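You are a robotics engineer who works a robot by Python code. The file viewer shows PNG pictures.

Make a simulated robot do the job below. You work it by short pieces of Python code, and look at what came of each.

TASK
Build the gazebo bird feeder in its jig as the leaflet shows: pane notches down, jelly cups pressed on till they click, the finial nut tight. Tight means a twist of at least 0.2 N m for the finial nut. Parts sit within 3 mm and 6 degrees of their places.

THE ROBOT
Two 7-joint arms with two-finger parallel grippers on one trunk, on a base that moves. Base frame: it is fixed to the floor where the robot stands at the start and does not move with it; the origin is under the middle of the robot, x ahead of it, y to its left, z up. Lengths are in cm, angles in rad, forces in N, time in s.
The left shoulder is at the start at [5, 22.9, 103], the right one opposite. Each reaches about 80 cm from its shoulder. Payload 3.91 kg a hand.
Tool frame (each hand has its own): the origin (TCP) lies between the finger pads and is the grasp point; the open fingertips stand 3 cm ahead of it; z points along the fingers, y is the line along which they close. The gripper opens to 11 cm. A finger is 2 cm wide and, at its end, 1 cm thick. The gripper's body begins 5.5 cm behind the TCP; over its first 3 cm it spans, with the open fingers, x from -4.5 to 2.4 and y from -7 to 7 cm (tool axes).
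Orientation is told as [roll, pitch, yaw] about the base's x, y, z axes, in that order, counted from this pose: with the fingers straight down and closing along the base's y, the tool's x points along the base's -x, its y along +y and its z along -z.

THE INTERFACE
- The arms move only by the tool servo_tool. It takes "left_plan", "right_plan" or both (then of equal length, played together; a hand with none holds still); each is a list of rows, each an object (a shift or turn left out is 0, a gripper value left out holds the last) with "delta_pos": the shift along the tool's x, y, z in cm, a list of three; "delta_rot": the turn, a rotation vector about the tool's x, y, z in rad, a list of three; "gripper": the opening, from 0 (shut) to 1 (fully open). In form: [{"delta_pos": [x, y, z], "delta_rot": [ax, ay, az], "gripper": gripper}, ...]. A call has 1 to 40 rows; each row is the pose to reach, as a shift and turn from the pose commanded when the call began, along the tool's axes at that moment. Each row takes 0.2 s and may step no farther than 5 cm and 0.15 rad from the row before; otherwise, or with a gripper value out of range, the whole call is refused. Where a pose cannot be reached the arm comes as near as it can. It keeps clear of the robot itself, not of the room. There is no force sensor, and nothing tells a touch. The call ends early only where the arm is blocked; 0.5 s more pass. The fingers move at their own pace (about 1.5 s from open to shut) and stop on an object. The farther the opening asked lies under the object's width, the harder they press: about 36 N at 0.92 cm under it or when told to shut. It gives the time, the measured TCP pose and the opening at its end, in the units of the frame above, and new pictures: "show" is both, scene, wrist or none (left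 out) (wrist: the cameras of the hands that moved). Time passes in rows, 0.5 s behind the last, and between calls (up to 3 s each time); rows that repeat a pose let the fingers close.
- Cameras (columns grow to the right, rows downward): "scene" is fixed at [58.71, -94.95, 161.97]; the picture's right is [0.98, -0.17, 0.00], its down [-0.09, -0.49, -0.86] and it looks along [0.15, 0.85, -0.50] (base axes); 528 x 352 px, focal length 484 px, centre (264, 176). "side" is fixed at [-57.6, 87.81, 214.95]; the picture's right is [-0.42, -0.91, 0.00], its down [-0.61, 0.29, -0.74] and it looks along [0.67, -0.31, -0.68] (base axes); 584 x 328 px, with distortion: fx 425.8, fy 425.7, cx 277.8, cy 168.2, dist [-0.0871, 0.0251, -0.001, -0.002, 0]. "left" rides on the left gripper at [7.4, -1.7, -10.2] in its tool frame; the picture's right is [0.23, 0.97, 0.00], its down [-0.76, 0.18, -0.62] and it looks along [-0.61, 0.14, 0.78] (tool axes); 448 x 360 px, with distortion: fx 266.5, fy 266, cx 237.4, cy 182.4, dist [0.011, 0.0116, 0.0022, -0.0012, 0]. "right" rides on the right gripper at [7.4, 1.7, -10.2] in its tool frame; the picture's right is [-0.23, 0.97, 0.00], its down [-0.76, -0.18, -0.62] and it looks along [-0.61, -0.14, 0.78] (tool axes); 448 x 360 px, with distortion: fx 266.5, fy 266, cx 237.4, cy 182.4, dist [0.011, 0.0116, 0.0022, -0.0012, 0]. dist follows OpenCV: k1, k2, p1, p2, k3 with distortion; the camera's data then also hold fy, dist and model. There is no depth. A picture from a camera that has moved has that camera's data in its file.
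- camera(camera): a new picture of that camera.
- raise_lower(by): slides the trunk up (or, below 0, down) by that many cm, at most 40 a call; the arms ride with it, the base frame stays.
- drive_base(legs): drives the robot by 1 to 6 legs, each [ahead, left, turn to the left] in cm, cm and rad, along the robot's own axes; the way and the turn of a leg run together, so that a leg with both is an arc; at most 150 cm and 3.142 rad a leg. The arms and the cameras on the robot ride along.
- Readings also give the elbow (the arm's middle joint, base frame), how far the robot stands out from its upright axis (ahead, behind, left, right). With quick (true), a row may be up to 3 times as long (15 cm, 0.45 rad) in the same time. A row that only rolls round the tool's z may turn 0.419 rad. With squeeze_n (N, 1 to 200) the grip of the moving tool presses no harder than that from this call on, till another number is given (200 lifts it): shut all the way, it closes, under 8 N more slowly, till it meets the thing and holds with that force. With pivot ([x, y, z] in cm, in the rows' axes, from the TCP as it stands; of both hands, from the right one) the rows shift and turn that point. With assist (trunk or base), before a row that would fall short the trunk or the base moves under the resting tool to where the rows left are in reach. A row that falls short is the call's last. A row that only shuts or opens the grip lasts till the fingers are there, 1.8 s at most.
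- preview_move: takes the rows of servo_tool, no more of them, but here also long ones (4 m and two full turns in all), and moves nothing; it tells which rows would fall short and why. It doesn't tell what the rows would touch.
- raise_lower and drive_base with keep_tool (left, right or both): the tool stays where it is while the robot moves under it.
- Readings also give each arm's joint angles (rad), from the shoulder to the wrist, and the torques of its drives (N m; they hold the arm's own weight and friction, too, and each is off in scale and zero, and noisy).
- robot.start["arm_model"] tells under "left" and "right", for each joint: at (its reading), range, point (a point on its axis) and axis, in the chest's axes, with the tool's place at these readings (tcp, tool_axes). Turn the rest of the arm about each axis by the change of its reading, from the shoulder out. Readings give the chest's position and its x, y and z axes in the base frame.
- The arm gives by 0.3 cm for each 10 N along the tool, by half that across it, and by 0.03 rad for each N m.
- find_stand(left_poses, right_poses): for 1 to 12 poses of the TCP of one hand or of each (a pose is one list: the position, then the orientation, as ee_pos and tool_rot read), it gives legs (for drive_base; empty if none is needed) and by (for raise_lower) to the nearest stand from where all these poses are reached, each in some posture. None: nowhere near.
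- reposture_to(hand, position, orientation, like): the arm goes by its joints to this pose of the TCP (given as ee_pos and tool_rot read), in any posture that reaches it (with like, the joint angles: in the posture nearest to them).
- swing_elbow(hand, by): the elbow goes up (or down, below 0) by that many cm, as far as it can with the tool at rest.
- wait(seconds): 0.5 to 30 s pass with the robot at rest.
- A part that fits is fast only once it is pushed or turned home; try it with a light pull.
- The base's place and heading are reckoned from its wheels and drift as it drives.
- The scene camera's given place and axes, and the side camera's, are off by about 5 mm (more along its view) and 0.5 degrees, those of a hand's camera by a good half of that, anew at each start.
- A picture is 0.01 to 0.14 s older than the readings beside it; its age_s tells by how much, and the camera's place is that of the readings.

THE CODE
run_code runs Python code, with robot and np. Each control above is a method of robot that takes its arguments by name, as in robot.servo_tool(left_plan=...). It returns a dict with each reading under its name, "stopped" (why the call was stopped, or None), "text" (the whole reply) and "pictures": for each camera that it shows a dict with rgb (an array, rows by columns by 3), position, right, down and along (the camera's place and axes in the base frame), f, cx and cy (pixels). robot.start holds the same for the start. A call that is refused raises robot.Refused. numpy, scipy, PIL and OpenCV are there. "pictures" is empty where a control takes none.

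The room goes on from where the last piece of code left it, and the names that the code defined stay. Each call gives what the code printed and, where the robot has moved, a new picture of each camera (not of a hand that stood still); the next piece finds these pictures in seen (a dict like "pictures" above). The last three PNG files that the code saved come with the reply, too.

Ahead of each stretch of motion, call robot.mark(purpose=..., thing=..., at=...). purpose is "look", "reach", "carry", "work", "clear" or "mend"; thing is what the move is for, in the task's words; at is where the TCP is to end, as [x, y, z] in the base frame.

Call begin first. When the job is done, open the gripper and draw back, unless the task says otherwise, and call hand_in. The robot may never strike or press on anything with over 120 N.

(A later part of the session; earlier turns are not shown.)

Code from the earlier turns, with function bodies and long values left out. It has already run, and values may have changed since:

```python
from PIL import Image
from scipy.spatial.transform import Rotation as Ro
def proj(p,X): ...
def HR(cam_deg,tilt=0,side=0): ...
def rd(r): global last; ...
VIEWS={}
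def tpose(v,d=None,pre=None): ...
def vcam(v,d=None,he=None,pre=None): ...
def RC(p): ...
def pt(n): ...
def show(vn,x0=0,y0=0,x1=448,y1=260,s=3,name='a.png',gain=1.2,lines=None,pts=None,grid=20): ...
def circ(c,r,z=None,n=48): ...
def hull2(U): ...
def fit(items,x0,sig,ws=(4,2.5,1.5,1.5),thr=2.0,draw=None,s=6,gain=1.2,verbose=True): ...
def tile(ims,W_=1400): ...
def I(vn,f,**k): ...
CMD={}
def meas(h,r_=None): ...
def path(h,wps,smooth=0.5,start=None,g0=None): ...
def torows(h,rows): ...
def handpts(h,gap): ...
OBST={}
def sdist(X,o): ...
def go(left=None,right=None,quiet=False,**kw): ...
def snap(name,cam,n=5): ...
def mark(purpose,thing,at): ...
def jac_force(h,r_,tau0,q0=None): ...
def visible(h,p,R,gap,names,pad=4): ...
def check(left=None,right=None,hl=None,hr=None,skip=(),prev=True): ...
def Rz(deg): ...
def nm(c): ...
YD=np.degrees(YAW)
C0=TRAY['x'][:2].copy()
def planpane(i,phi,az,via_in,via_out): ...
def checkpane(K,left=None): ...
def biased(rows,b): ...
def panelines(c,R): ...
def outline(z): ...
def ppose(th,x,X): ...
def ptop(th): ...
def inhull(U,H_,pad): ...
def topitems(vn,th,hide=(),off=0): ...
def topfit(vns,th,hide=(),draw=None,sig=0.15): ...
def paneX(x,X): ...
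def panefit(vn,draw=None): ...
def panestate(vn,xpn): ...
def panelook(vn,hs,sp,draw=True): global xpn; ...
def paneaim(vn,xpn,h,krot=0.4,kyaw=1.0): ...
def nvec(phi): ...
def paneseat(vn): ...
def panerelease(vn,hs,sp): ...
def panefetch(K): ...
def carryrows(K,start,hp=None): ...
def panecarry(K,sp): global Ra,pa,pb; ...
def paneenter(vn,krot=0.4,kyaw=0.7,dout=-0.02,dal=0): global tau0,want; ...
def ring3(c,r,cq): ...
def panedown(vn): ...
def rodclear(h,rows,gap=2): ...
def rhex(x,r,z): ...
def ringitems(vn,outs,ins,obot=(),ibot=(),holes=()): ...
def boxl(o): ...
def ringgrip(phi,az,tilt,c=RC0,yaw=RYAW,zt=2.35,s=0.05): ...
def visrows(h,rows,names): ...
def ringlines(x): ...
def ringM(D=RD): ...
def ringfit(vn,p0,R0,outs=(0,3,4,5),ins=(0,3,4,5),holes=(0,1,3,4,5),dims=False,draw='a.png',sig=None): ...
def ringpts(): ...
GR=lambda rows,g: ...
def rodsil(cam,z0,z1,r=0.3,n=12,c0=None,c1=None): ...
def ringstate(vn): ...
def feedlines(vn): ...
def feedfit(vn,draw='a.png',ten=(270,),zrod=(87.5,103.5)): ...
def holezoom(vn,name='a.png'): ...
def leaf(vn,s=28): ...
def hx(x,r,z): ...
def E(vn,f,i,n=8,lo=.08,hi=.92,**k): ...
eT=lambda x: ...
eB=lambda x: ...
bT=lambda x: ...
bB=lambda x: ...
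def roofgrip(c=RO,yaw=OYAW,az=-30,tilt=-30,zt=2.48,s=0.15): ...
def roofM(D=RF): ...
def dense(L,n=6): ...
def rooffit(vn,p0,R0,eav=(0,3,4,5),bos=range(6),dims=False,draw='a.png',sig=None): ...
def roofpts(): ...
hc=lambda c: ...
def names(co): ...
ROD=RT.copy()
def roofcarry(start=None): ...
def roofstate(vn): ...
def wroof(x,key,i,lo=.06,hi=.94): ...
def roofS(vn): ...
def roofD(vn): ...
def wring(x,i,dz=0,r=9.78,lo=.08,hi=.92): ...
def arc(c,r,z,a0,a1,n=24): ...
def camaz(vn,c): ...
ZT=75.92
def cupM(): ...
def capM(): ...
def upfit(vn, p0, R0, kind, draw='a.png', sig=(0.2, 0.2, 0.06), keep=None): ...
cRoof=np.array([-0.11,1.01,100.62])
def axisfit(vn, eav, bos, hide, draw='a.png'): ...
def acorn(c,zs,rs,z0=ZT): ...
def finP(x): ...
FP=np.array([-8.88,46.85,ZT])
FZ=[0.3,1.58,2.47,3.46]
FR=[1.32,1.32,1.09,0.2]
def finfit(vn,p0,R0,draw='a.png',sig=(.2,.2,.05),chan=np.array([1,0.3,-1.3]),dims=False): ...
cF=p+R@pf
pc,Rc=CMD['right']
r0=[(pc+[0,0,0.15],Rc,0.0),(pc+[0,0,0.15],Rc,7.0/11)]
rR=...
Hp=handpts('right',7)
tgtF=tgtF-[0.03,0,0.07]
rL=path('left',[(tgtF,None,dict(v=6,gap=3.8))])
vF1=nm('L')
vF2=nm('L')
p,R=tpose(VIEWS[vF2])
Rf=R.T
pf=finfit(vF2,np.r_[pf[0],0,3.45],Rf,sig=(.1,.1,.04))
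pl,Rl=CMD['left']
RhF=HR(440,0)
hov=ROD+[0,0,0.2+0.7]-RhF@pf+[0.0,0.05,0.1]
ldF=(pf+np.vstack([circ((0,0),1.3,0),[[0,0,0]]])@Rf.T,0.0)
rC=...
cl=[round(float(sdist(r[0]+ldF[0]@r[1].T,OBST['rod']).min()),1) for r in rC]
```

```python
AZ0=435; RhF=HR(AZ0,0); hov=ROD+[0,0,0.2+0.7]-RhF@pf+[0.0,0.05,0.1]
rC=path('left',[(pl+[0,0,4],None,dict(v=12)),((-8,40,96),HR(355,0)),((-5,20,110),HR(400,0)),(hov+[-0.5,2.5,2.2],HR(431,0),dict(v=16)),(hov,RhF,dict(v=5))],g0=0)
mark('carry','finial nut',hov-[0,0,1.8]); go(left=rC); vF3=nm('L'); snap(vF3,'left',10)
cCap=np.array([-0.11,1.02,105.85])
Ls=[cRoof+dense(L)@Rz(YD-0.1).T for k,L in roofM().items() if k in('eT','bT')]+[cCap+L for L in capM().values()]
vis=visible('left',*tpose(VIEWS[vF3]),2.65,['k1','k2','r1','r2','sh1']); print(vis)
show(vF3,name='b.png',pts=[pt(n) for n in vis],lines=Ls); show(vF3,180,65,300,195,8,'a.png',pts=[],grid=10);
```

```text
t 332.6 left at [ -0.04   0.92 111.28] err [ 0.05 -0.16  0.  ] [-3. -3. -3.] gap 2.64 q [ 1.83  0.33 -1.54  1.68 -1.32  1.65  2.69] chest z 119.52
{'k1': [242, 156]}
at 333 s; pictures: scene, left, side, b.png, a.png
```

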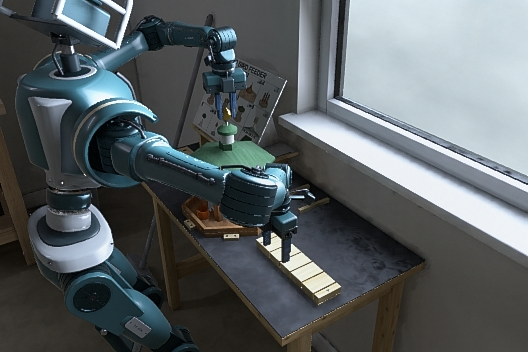

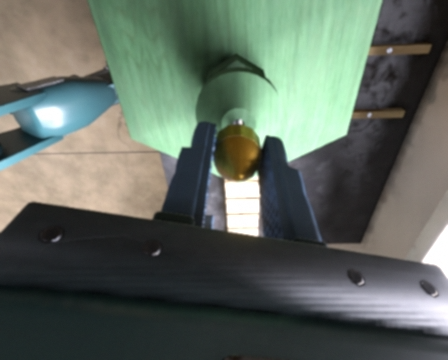

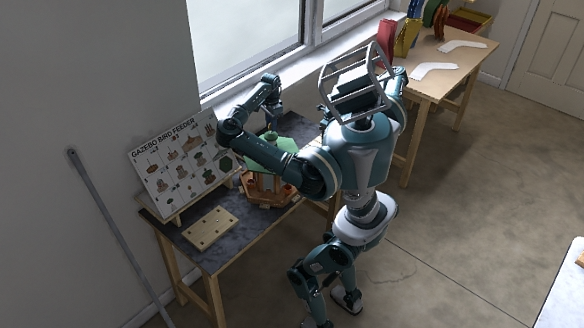

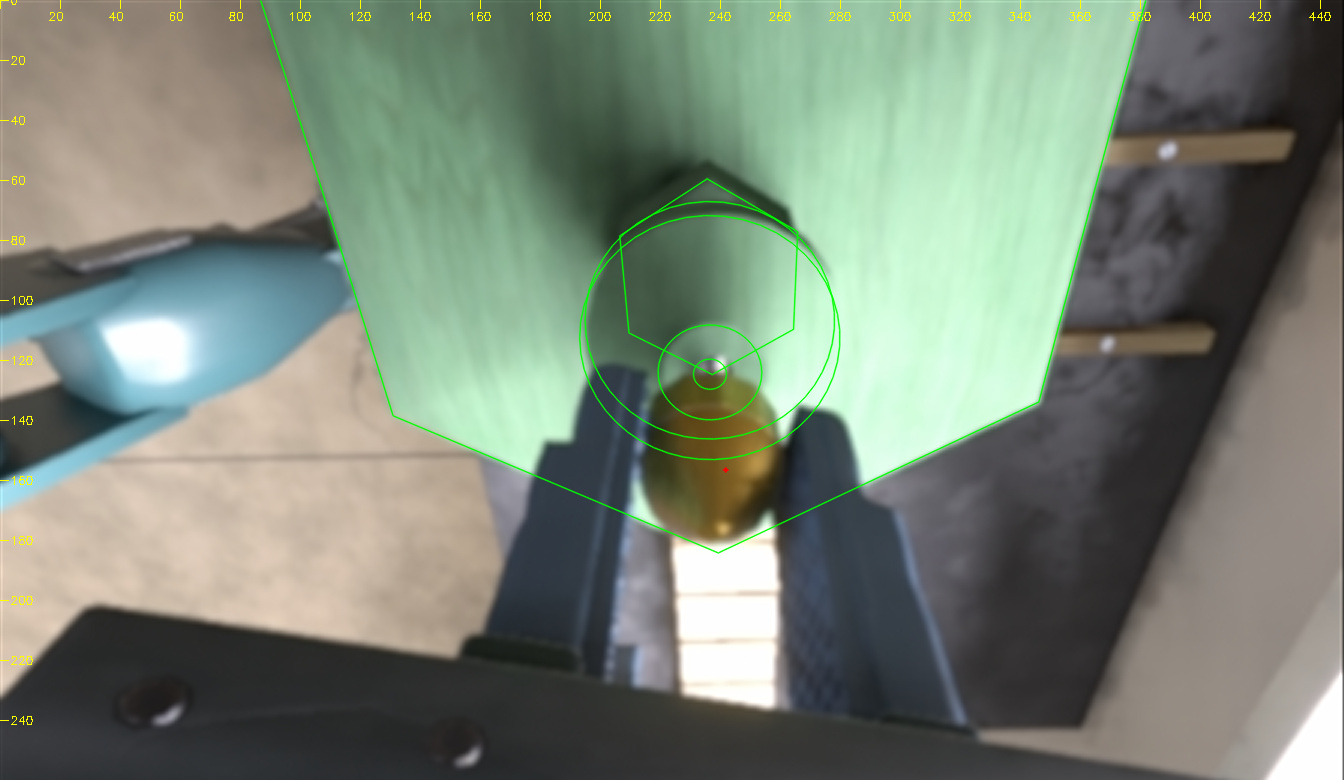

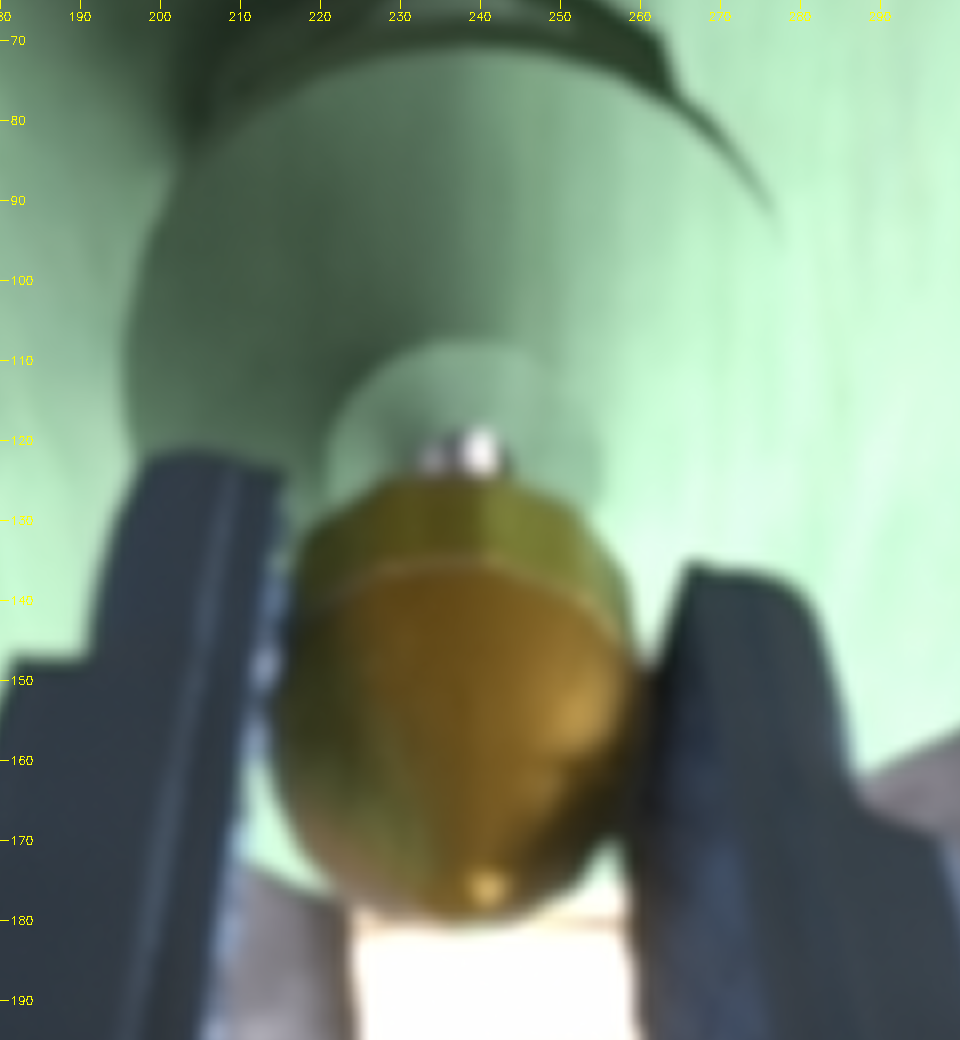

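```python
def nutaxis(vn,eav,draw='a.png'):
    p,R=tpose(VIEWS[vn]); hide=[p+(pf+np.vstack([circ((0,0),r,z) for z,r in zip(FZ,FR)])@Rf.T)@R.T]
    xa=axisfit(vn,eav,(),hide,draw=None); a_=camaz(vn,cCap); q=vcam(vn); H_=hull2(proj(q,hide[0]))[1]; kp=lambda U,N:~inhull(U,H_,2.5)
    xk=fit([I(vn,lambda x:arc(cCap[:2]+x[:2],2.9+x[3],cCap[2]-1.2+x[2],a_-110,a_+110,60),line=True,thr=1.5,keep=kp),I(vn,lambda x:arc(cCap[:2]+x[:2],1.1+x[3],cCap[2]+x[2],a_-100,a_+100,30),line=True,thr=1,keep=kp)],[xa[0],xa[1],xa[2],0],[.15,.15,.03,.02],ws=(3,2,1.5,1.5),draw=draw,s=8)
    m=p+R@pf; print(vn,'mouth-tip: readings',m-ROD,'roof',m-ROD-xa[:3],'cap',m-ROD-xk[:3],'tilt',R@Rf@[0,0,1e3]); return m-ROD-xa[:3],m-ROD-xk[:3]
m1,m2=nutaxis(vF3,(2,3,4,5))
snap('S31','scene',16); p,R=tpose(VIEWS[vF3]); Ls=[p+(pf+circ((0,0),r,z)@Rf.T)@R.T for z,r in zip([0]+FZ[1:],FR)]+[cCap+L for L in capM().values()]
Image.fromarray(tile([show('S31',208,98,246,146,16,None,pts=[],grid=10,gain=1.3),show('S31',208,98,246,146,16,None,pts=[ROD],lines=Ls,grid=10,gain=1.3)],1250)).save('b.png')
```

```text
fit [0.03, -0.047, 0.004, -0.002, 0.0] +- [0.007, 0.023, 0.047, 0.002, 0.024] n/mad [(90, 0.35), (28, 0.08), (34, 0.06), (88, 0.05)]
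fit [0.12, 0.039, 0.005, -0.003] +- [0.008, 0.017, 0.028, 0.01] n/mad [(97, 0.23), (34, 0.08)]
L117 mouth-tip: readings [-0.01 -0.05  0.98] roof [-0.04 -0.    0.98] cap [-0.13 -0.09  0.98] tilt [  -0.83    0.45 1000.  ]
at 333 s; pictures: a.png, b.png
```

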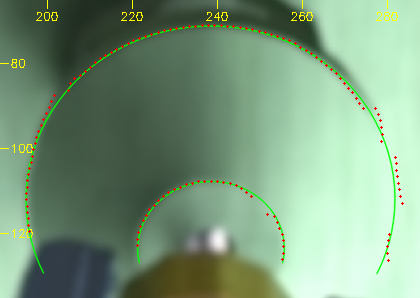

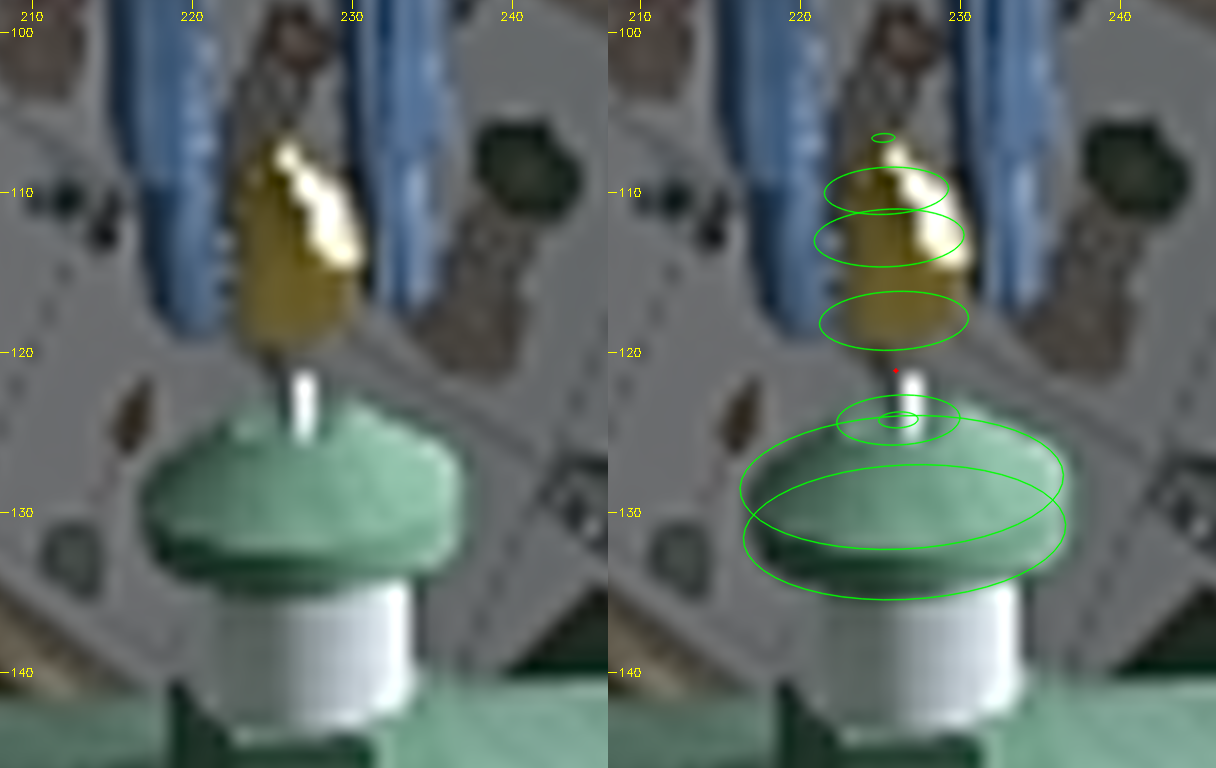

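```python
pl,Rl=CMD['left']; pN=pl+[0.07,0.04,0]; tauL=np.array(last['left_joint torques']); z0=0.98
def nutz(): p,R=meas('left'); return (p+R@pf-ROD)
go(left=path('left',[(pN-[0,0,z0+0.2],None,dict(v=1.5))],g0=0)); F=jac_force('left',last,tauL); print('force',F,'mouth-tip',nutz(),'tau7',last['left_joint torques'][6],tauL[6])
vF4=nm('L'); snap(vF4,'left',10); m1,m2=nutaxis(vF4,(2,3,4,5))
snap('S32','scene',16); show('S32',208,98,246,146,16,'b.png',pts=[],grid=10,gain=1.3);
```

```text
t 334.2 left at [ -0.14   1.08 109.97] err [-0.11 -0.04 -0.13] [-3. -3. -3.] gap 2.64 q [ 1.82  0.33 -1.57  1.69 -1.32  1.62  2.69] chest z 119.62
force [-0.13 -1.82  1.74] mouth-tip [-0.03  0.04 -0.31] tau7 -0.03 0.05
fit [-0.067, -0.03, 0.099, 0.0, 0.024] +- [0.007, 0.025, 0.046, 0.002, 0.025] n/mad [(96, 0.36), (43, 0.25), (39, 0.22), (92, 0.05)]
fit [0.081, 0.023, 0.103, 0.014] +- [0.009, 0.018, 0.028, 0.011] n/mad [(101, 0.18), (16, 0.26)]
L118 mouth-tip: readings [-0.02  0.02 -0.16] roof [ 0.05  0.05 -0.26] cap [-0.1  -0.   -0.27] tilt [  -0.32    0.61 1000.  ]
at 334 s; pictures: scene, left, side, a.png, b.png
```

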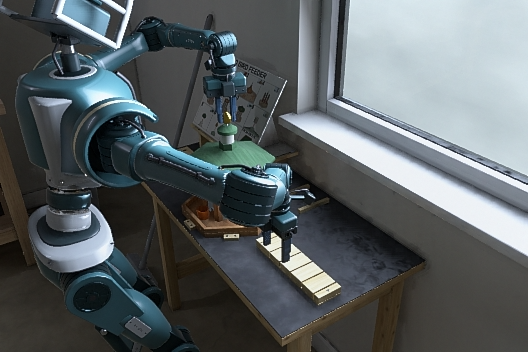

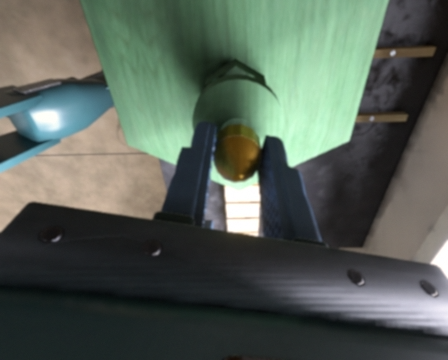

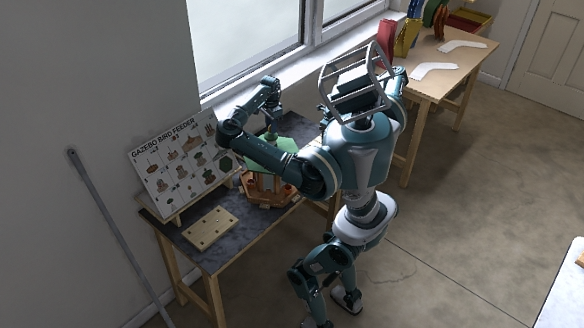

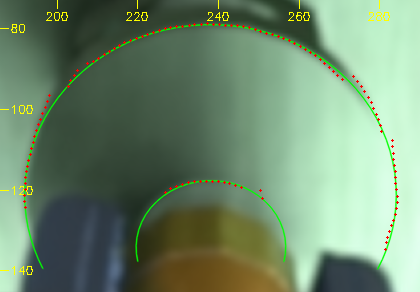

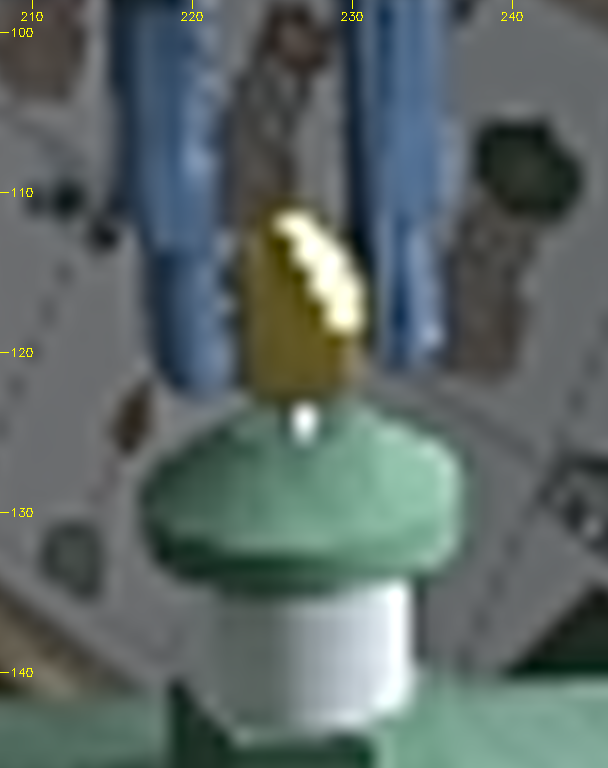

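```python
tauL=np.array(last['left_joint torques'])
for k in range(3):
    pl,Rl=CMD['left']; go(left=[(pl-[0,0,0.2],Rl,0.0)]); F=jac_force('left',last,tauL); print('force',F,'mouth-tip',nutz())
    if F[2]<-2.5: break
vF5=nm('L'); snap(vF5,'left',10); m1,m2=nutaxis(vF5,(2,3,4,5)); pf5=finfit(vF5,pf,Rf,None,sig=(.05,.05,.05)); print('in hand',pf5-pf)
snap('S33','scene',16); show('S33',208,98,246,146,16,'b.png',pts=[],grid=10,gain=1.3);
```

```text
t 334.8 left at [ -0.14   1.13 109.87] err [-0.12  0.02 -0.03] [-2. -1. -3.] gap 2.64 q [ 1.82  0.33 -1.58  1.7  -1.33  1.61  2.69] chest z 119.61
force [ 0.69  1.52 -0.94] mouth-tip [-0.04  0.1  -0.41]
t 335.2 left at [ -0.11   1.19 109.69] err [-0.08  0.08 -0.01] [-3. -1. -3.] gap 2.64 q [ 1.82  0.33 -1.58  1.7  -1.33  1.61  2.69] chest z 119.61
force [ 1.22  0.61 -0.81] mouth-tip [-0.01  0.16 -0.59]
t 335.5 left at [ -0.11   1.19 109.69] err [-0.08  0.08  0.19] [-3. -1. -3.] gap 2.64 q [ 1.82  0.33 -1.58  1.7  -1.33  1.61  2.69] chest z 119.62
force [ 1.77 -1.46 -5.99] mouth-tip [-0.01  0.16 -0.59]
fit [-0.082, 0.096, 0.031, -0.0, 0.01] +- [0.006, 0.023, 0.045, 0.002, 0.025] n/mad [(98, 0.25), (43, 0.22), (41, 0.15), (94, 0.06)]
fit [0.083, 0.123, 0.033, 0.007] +- [0.009, 0.019, 0.029, 0.011] n/mad [(99, 0.14), (0, 0)]
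L119 mouth-tip: readings [-0.06  0.14 -0.61] roof [ 0.02  0.04 -0.64] cap [-0.14  0.02 -0.64] tilt [   0.26    0.64 1000.  ]
fit [-0.026, -0.03, 3.513, -0.081] +- [0.027, 0.015, 0.042, 0.009] n/mad [(68, 0.38), (27, 0.81)]
in hand [-0.02 -0.02  0.04]
at 336 s; pictures: scene, left, side, a.png, b.png
```

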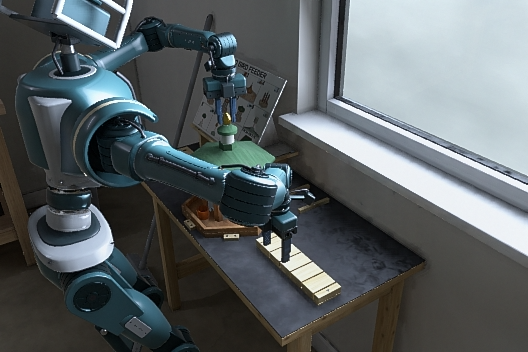

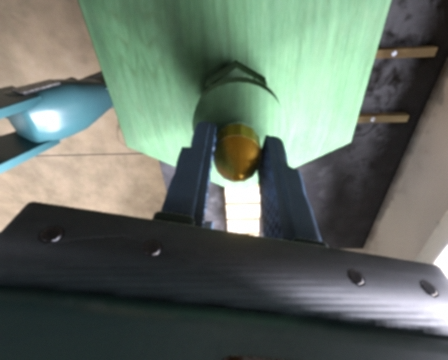

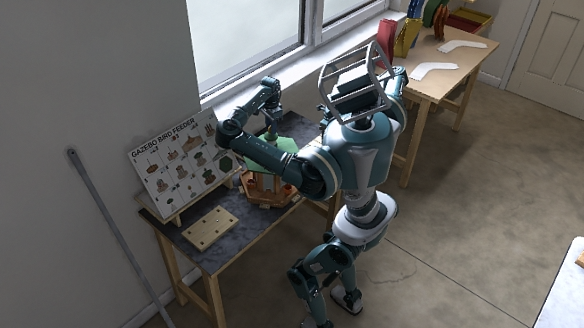

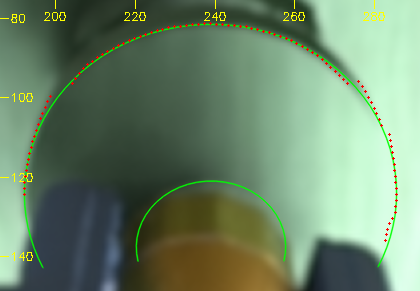

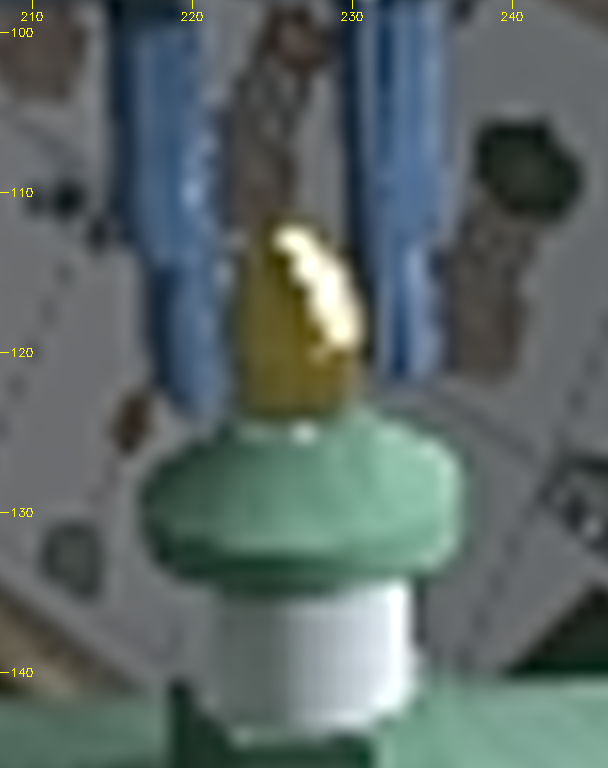

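```python
def rollrows(a0,a1,step,g,p=None):
    p=CMD['left'][0] if p is None else p; n=int(np.ceil(abs(np.radians(a1-a0))/step)); s=np.linspace(0,1,n+2)[1:]
    w=np.r_[0.5,np.ones(n-1),0.5]; s=np.cumsum(w)/w.sum(); return [(p,HR(a0+(a1-a0)*t,0),g) for t in s]
r1=rollrows(435,122,0.3,0.0); rr=torows('left',r1); print(len(rr),rr[0],rr[-1])
a,b=check(left=GR(r1,2.65)); print(last["left joints allow a turn about the tool's z of"] if "left joints allow a turn about the tool's z of" in last else [k for k in last if 'allow' in k])
```

```text
20 {'delta_pos': [0.0, 0.0, 0.0], 'delta_rot': [0.0, 0.0, 0.1437600147037431], 'gripper': 0.0} {'delta_pos': [0.0, 0.0, 0.0], 'delta_rot': [0.0, 0.0, -0.8203047484373358], 'gripper': 0.0}
left 20 rows; ik err 0.01@0 margin(joint,row) (0.2, 6, 19) q [ 1.62  0.31 -1.34  1.7  -1.5   1.8  -2.74] elbow [ -7.  30. 121.] 
   near: {'rod/hand': (1.0, 19), 'cupola2/hand': (2.8, 0), 'cap2/hand': (1.8, 19)}
   arms apart (22.1, 11)
   preview left hand would fall short: row 12, 13, 14, 15, 16, 17, 18, 19 (row 12: joint 3, 7 at its end (1 is at the shoulder); short by 0.2 cm and 1.99 rad; another posture of the arm reaches the last pose; with assist the robot looks for a place from which the rows are in reach)
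[5.585, -0.349]
at 336 s; pictures: scene, side
```

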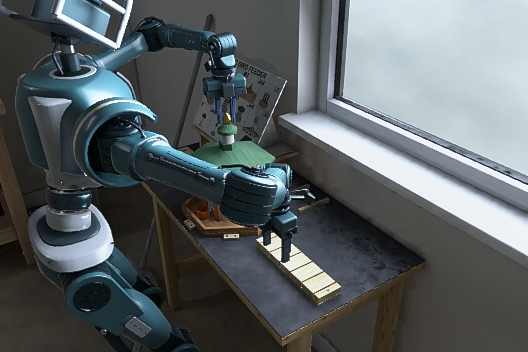

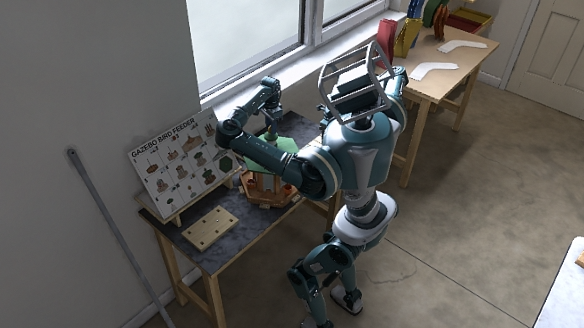

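```python
if 'torows0' not in globals(): torows0=torows
def torows(h,rows):
    out=torows0(h,rows); prev=np.zeros(3)
    for r in out:
        v=np.array(r['delta_rot'],float); n=np.linalg.norm(v)
        if n>1e-6 and np.linalg.norm(v-prev)>np.pi: v=v-2*np.pi*v/n
        v[np.abs(v)<1e-9]=0; r['delta_rot']=v.tolist(); prev=v
    return out
rr=torows('left',r1); print([round(r['delta_rot'][2],2) for r in rr]); print(robot.preview_move(left_plan=rr)['text'][:400])
```

```text
[0.14, 0.43, 0.72, 1.01, 1.29, 1.58, 1.87, 2.16, 2.44, 2.73, 3.02, 3.31, 3.59, 3.88, 4.17, 4.46, 4.74, 5.03, 5.32, 5.46]
every row is in reach
at 336 s; pictures: scene, side
```

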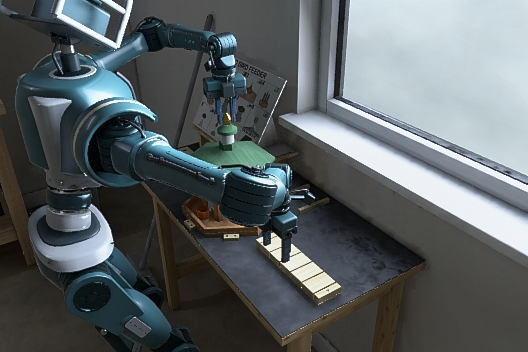

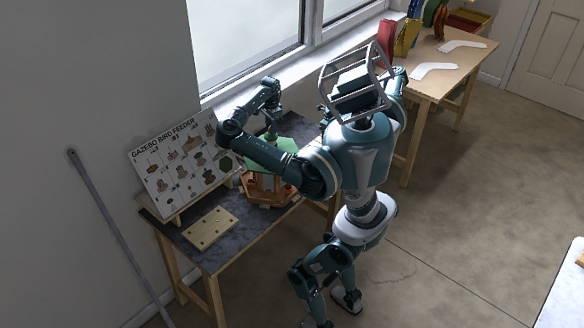

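```python
mark('work','finial nut',CMD['left'][0]); print('before',last['left_joint torques'])
go(left=r1); print(last['stopped'],'after',last['left_joint torques'],'force',jac_force('left',last,tauL),'mouth-tip',nutz())
vF6=nm('L'); snap(vF6,'left',10); snap('S34','scene',16)
Image.fromarray(tile([show(vF6,180,65,300,195,6,None,pts=[],grid=10),show('S34',208,98,246,146,16,None,pts=[],grid=10,gain=1.3)],1400)).save('b.png')
m1,m2=nutaxis(vF6,(0,2,3,4,5),None)
```

```text
before [10.7, -0.48, 4.2, -2.1, -0.16, -0.19, 0.02]
t 339.9 left at [ -0.11   1.06 109.69] err [-0.09 -0.06  0.19] [3. 1. 4.] gap 2.64 q [ 1.65  0.31 -1.38  1.7  -1.46  1.78 -2.74] chest z 119.63
None after [12.0, -0.06, 5.68, -1.83, -0.51, -0.32, -0.05] force [ 0.62 -0.53 -2.91] mouth-tip [-0.01  0.04 -0.59]
fit [0.057, -0.044, 0.075, -0.007, 0.017] +- [0.013, 0.013, 0.045, 0.001, 0.025] n/mad [(73, 0.2), (17, 0.1), (92, 0.09), (39, 0.07), (52, 0.06)]
fit [0.119, 0.029, 0.072, -0.006] +- [0.016, 0.017, 0.029, 0.011] n/mad [(72, 0.24), (0, 0)]
L120 mouth-tip: readings [-0.03  0.04 -0.58] roof [-0.09  0.09 -0.65] cap [-0.15  0.01 -0.65] tilt [  4.49  -2.22 999.99]
at 340 s; pictures: scene, left, side, b.png
```

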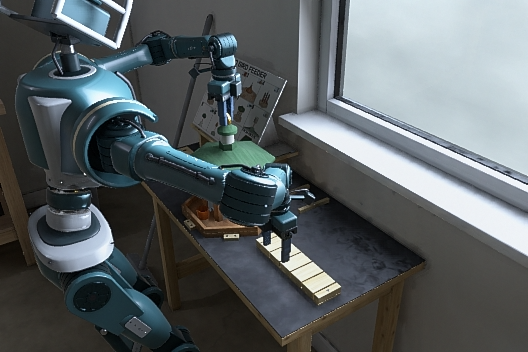

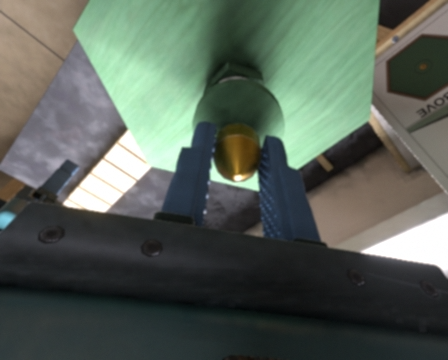

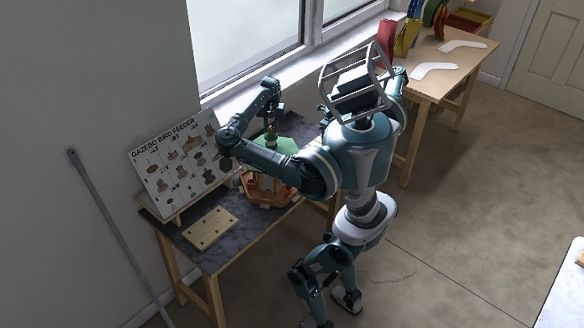

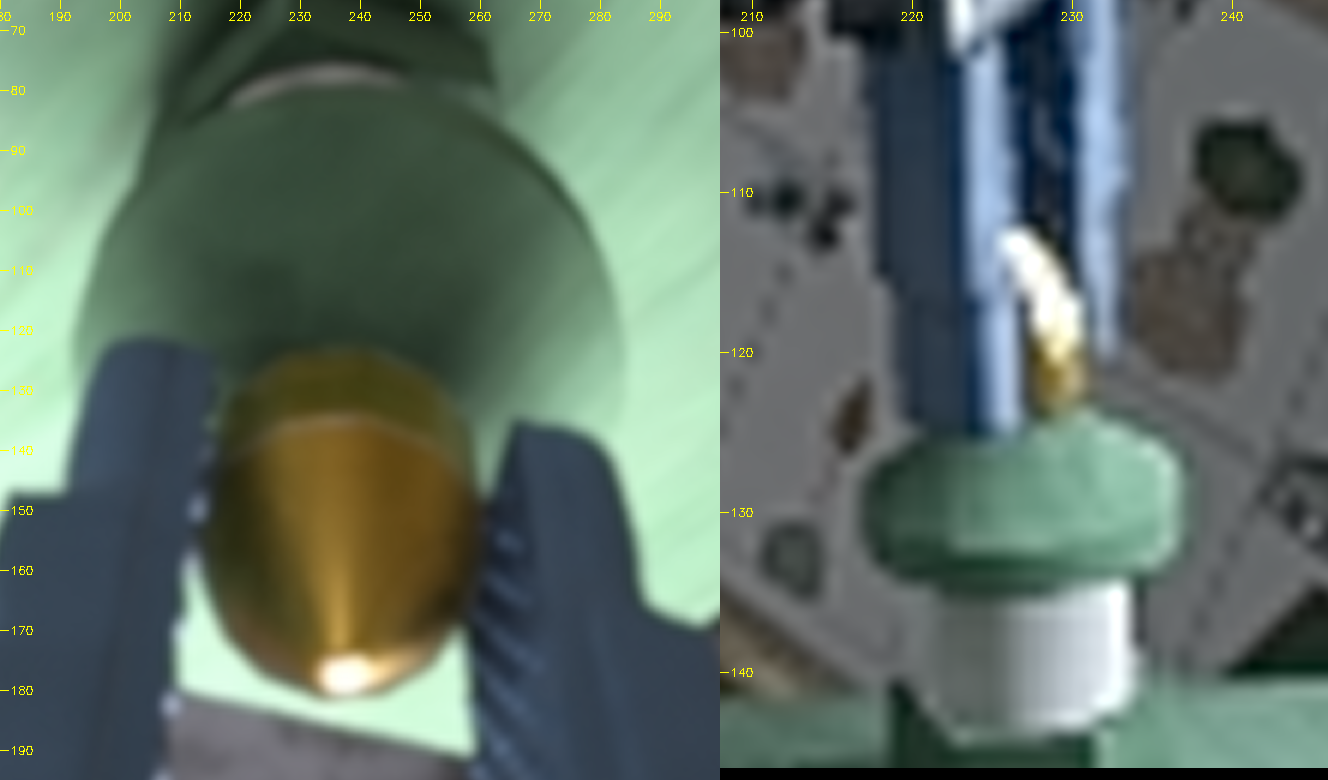

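```python
pl,Rl=CMD['left']; tauA=np.array(last['left_joint torques'])
go(left=[(pl+[0,0,0.25],Rl,0.0),(pl+[0,0,0.45],Rl,0.0)]); print('force change',jac_force('left',last,tauA),'vs free',jac_force('left',last,tauL),'mouth-tip',nutz(),last['left_joint torques'])
vF7=nm('L'); snap(vF7,'left',10); m1,m2=nutaxis(vF7,(0,2,3,4,5),None)
Image.fromarray(tile([show(v,180,65,300,195,6,None,pts=[],grid=10) for v in (vF6,vF7)],1500)).save('b.png')
```

```text
t 340.4 left at [ -0.11   1.06 109.7 ] err [-0.09 -0.06 -0.25] [3. 5. 0.] gap 2.64 q [ 1.65  0.31 -1.38  1.69 -1.46  1.78 -2.74] chest z 119.61
force change [ 1.61 -1.26  9.88] vs free [ 2.23 -1.78  6.96] mouth-tip [-0.02  0.04 -0.58] [15.74, -0.15, 8.21, -2.66, -0.46, -0.17, 0.0]
fit [-0.025, -0.006, 0.045, -0.001, 0.012] +- [0.012, 0.013, 0.045, 0.001, 0.025] n/mad [(73, 0.2), (18, 0.07), (93, 0.11), (38, 0.06), (53, 0.06)]
fit [-0.122, 0.259, 0.022, -0.044] +- [0.017, 0.018, 0.029, 0.014] n/mad [(94, 0.49), (10, 0.65)]
L121 mouth-tip: readings [-0.07  0.08 -0.62] roof [-0.05  0.08 -0.66] cap [ 0.05 -0.18 -0.64] tilt [  7.87  -3.29 999.96]
at 340 s; pictures: scene, side, b.png
```

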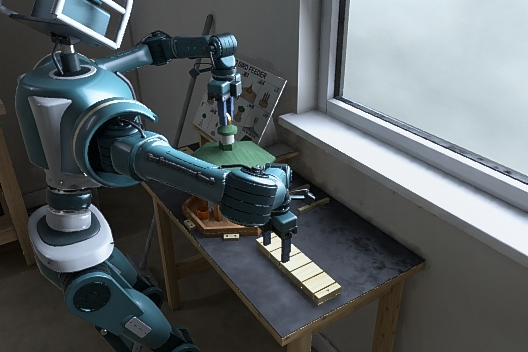

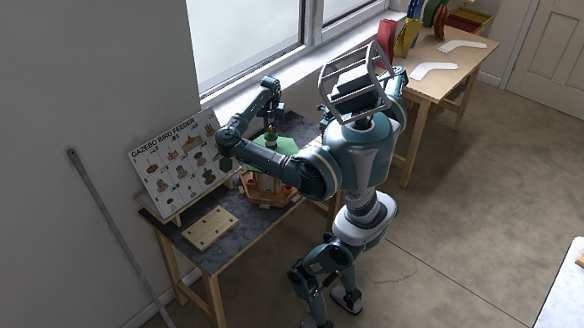

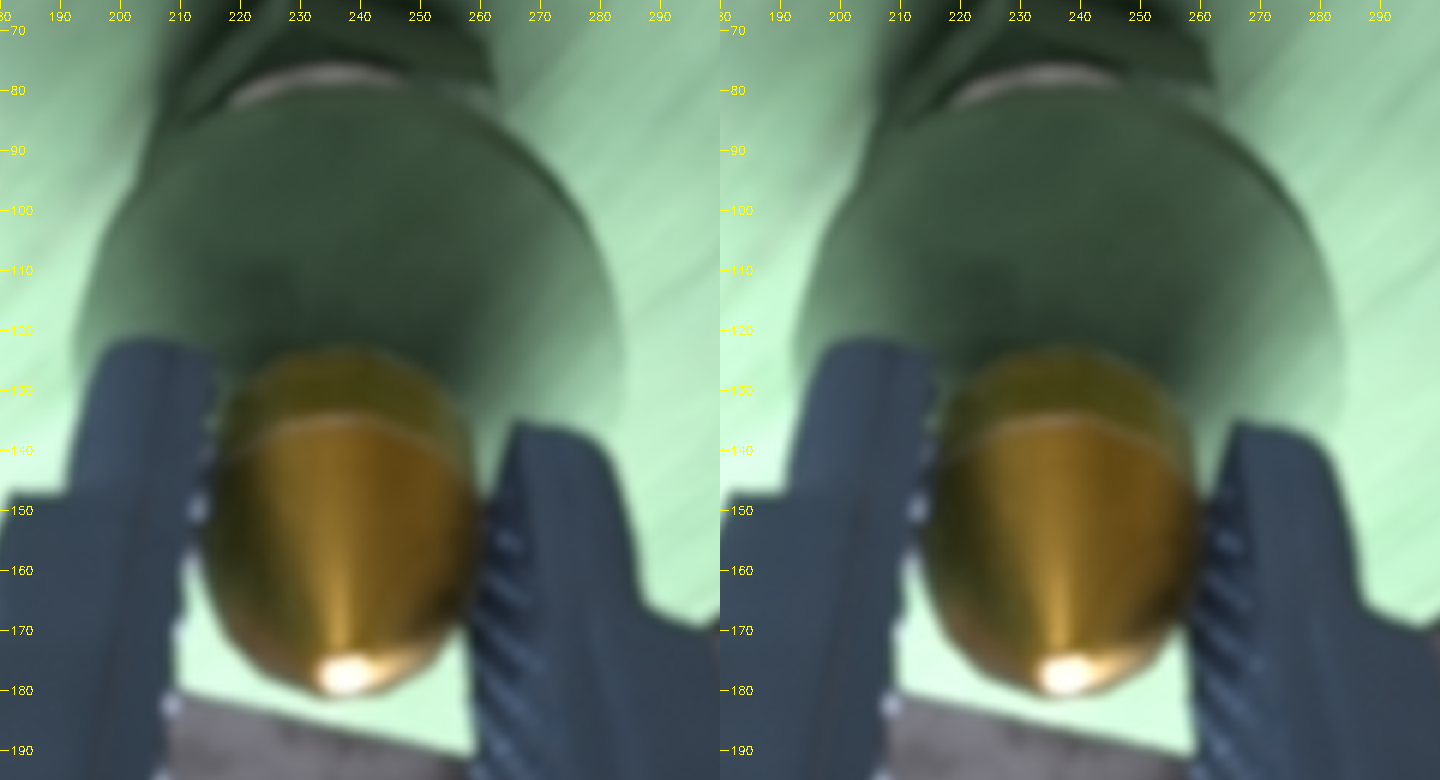

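```python
GO=3.7/11; HIST=[]
def regrip(pnew,a0,a1,sq,first=None):
    pl,Rl=CMD['left']; rows=([] if first is None else [(first,Rl,0.0)]); p0=pl if first is None else first
    rows+=[(p0,Rl,GO)]
    if np.linalg.norm(pnew-p0)>1e-6: rows+=[(pnew,HR(a0+4,0),GO)]; a0=a0+4
    rows+=rollrows(a0,a1,0.40,GO,pnew); go(left=rows,quiet=True); t7=last['left_joint torques'][6]; tF=np.array(last['left_joint torques'])
    go(left=[(*CMD['left'],0.0)],squeeze_n=sq,quiet=True); return tF
def stroke(a0,a1,tF,step=0.3):
    vn=nm('L'); snap(vn,'left',8); z0=meas('left')[0][2]; t0=last['left_joint torques'][6]
    go(left=rollrows(a0,a1,step,0.0)); v2=nm('L'); snap(v2,'left',8); HIST.append((vn,v2))
    print('stopped',last['stopped'],'tau7 open %.2f gripped %.2f after %.2f'%(tF[6],t0,last['left_joint torques'][6]),'force',jac_force('left',last,tF),'dz %.2f'%(meas('left')[0][2]-z0))
    return vn,v2
pl,Rl=CMD['left']; pfree=pl-[0,0,0.27]
tF=regrip(pfree-[0,0,0.08],122,435,12,first=pfree); va,vb=stroke(435,122,tF)
Image.fromarray(tile([show(v,180,65,300,195,6,None,pts=[],grid=10) for v in (va,vb)],1500)).save('b.png')
```

```text
t 350.6 left at [ -0.15   1.07 109.28] err [-0.12 -0.04 -0.32] [-2.  3. -1.] gap 2.66 q [ 1.65  0.32 -1.39  1.7  -1.47  1.76 -2.75] chest z 119.79
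stopped None tau7 open -0.08 gripped 0.03 after -0.08 force [-2.52  1.81  1.97] dz -0.12
at 351 s; pictures: scene, side, b.png
```

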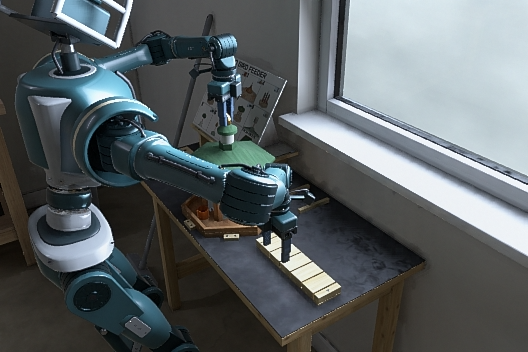

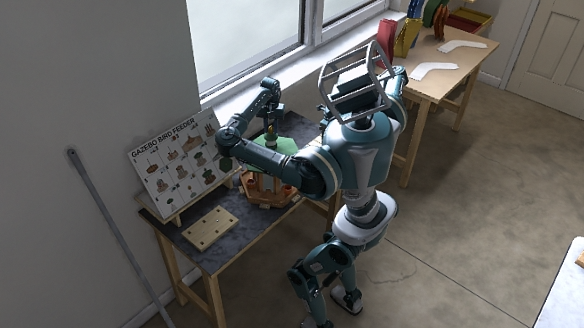

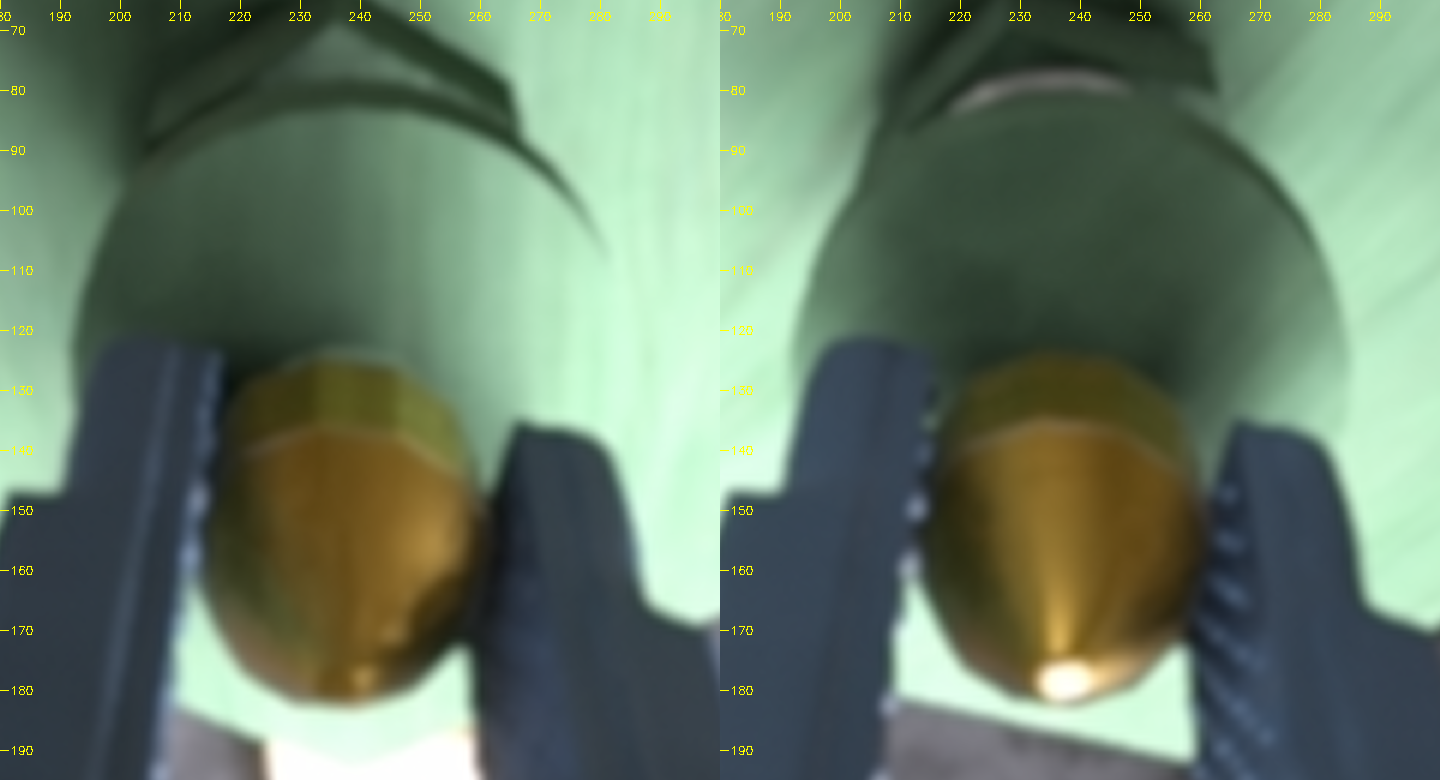

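```python
pl,Rl=CMD['left']; tF=regrip(pl-[0,0,0.08],122,435,12); print(meas('left')[0],CMD['left'][0])
snap('S35','scene',16); vn=nm('L'); snap(vn,'left',10)
def nutshift(a,b,box=(222,109,232,121)):
    # vertical shift of the nut between two pictures of the fixed camera, by its bright/yellow blob
    out=[]
    for v in (a,b):
        im=np.asarray(vcam(v)['rgb'],float); x0,y0,x1,y1=box; y1+=7; Y=np.clip(im[y0:y1,x0:x1,0]-im[y0:y1,x0:x1,2]-12,0,None)*(im[y0:y1,x0:x1,0]>=im[y0:y1,x0:x1,1]); out.append((Y.sum(1)@np.arange(y0,y1))/Y.sum())
    return out,(out[1]-out[0])*0.315
print(nutshift('S33','S35'),nutshift('S31','S33'))
Image.fromarray(tile([show(v,214,105,240,135,18,None,pts=[],grid=5,gain=1.3) for v in ('S33','S35')]+[show(vn,195,105,285,195,6,None,pts=[],grid=10)],1500)).save('b.png')
m1,m2=nutaxis(vn,(2,3,4,5),None); print('in hand',finfit(vn,pf,Rf,None,sig=(.03,.03,.2))-pf)
```

```text
[ -0.15   1.03 109.47] [ -0.03   1.11 109.52]
([np.float64(118.37250348351138), np.float64(119.60354767184036)], np.float64(0.3877789193236286)) ([np.float64(114.50094696969697), np.float64(118.37250348351138)], np.float64(1.2195403018515396))
fit [-0.093, 0.058, 0.044, -0.001, 0.012] +- [0.006, 0.023, 0.045, 0.001, 0.025] n/mad [(100, 0.24), (42, 0.22), (42, 0.19), (95, 0.07)]
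fit [0.066, 0.088, 0.049, 0.012] +- [0.009, 0.019, 0.029, 0.012] n/mad [(93, 0.16), (0, 0)]
L124 mouth-tip: readings [-0.09  0.07 -0.82] roof [ 0.01  0.01 -0.86] cap [-0.15 -0.02 -0.87] tilt [  1.52  -5.63 999.98]
fit [-0.025, -0.003, 3.526, -0.068] +- [0.028, 0.012, 0.049, 0.009] n/mad [(67, 0.29), (28, 1.07)]
in hand [-0.01  0.    0.05]
at 356 s; pictures: scene, left, side, b.png
```

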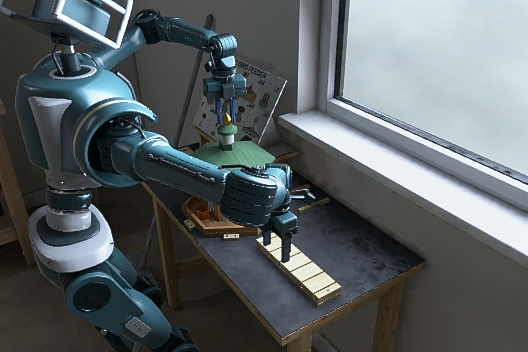

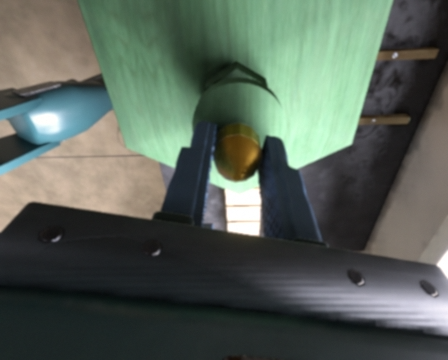

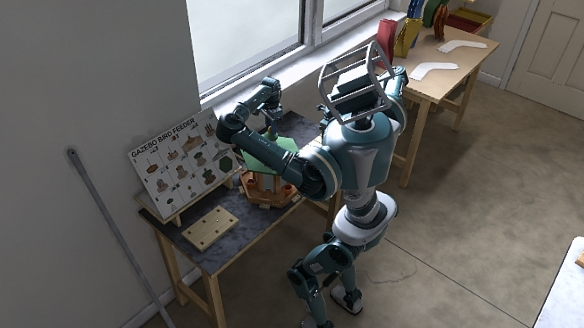

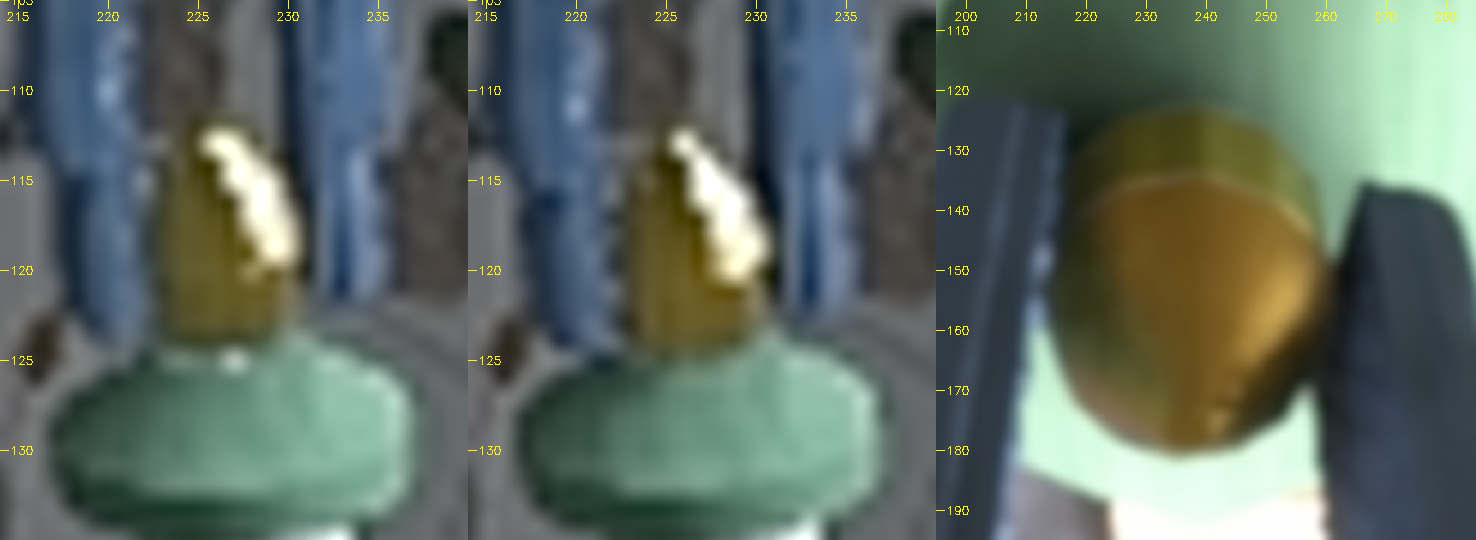

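```python
AZ=435
def turn(to,step=0.3):
    global AZ
    go(left=rollrows(AZ,to,step,0.0),quiet=True); AZ=to; t=last['left_joint torques'][6]; p_,R_=meas('left'); lag=Ro.from_matrix(R_@CMD['left'][1].T).as_rotvec()[2]
    print('az',to,'stopped',last['stopped'],'tau7 %.2f'%t,'lag %.3f'%lag,'gap',last['left_finger_gap'],'z %.2f'%p_[2],'force',jac_force('left',last,tF)); return t
print('tau7 gripped',last['left_joint torques'][6])
for to in (330,226,122):
    t=turn(to)
    if abs(t)>0.17 or last['stopped']: break
vb=nm('L'); snap(vb,'left',8)
Image.fromarray(tile([show(v,180,65,300,195,6,None,pts=[],grid=10) for v in (vn,vb)],1500)).save('b.png')
```

```text
tau7 gripped -0.04
az 330 stopped None tau7 -0.04 lag -0.006 gap 2.7 z 109.44 force [ 3.15 -2.14 -0.96]
az 226 stopped None tau7 -0.06 lag -0.002 gap 2.7 z 109.38 force [ 0.23 -0.58 -0.64]
az 122 stopped None tau7 -0.08 lag -0.003 gap 2.7 z 109.36 force [ 0.85 -1.44  1.24]
at 362 s; pictures: scene, left, side, b.png
```

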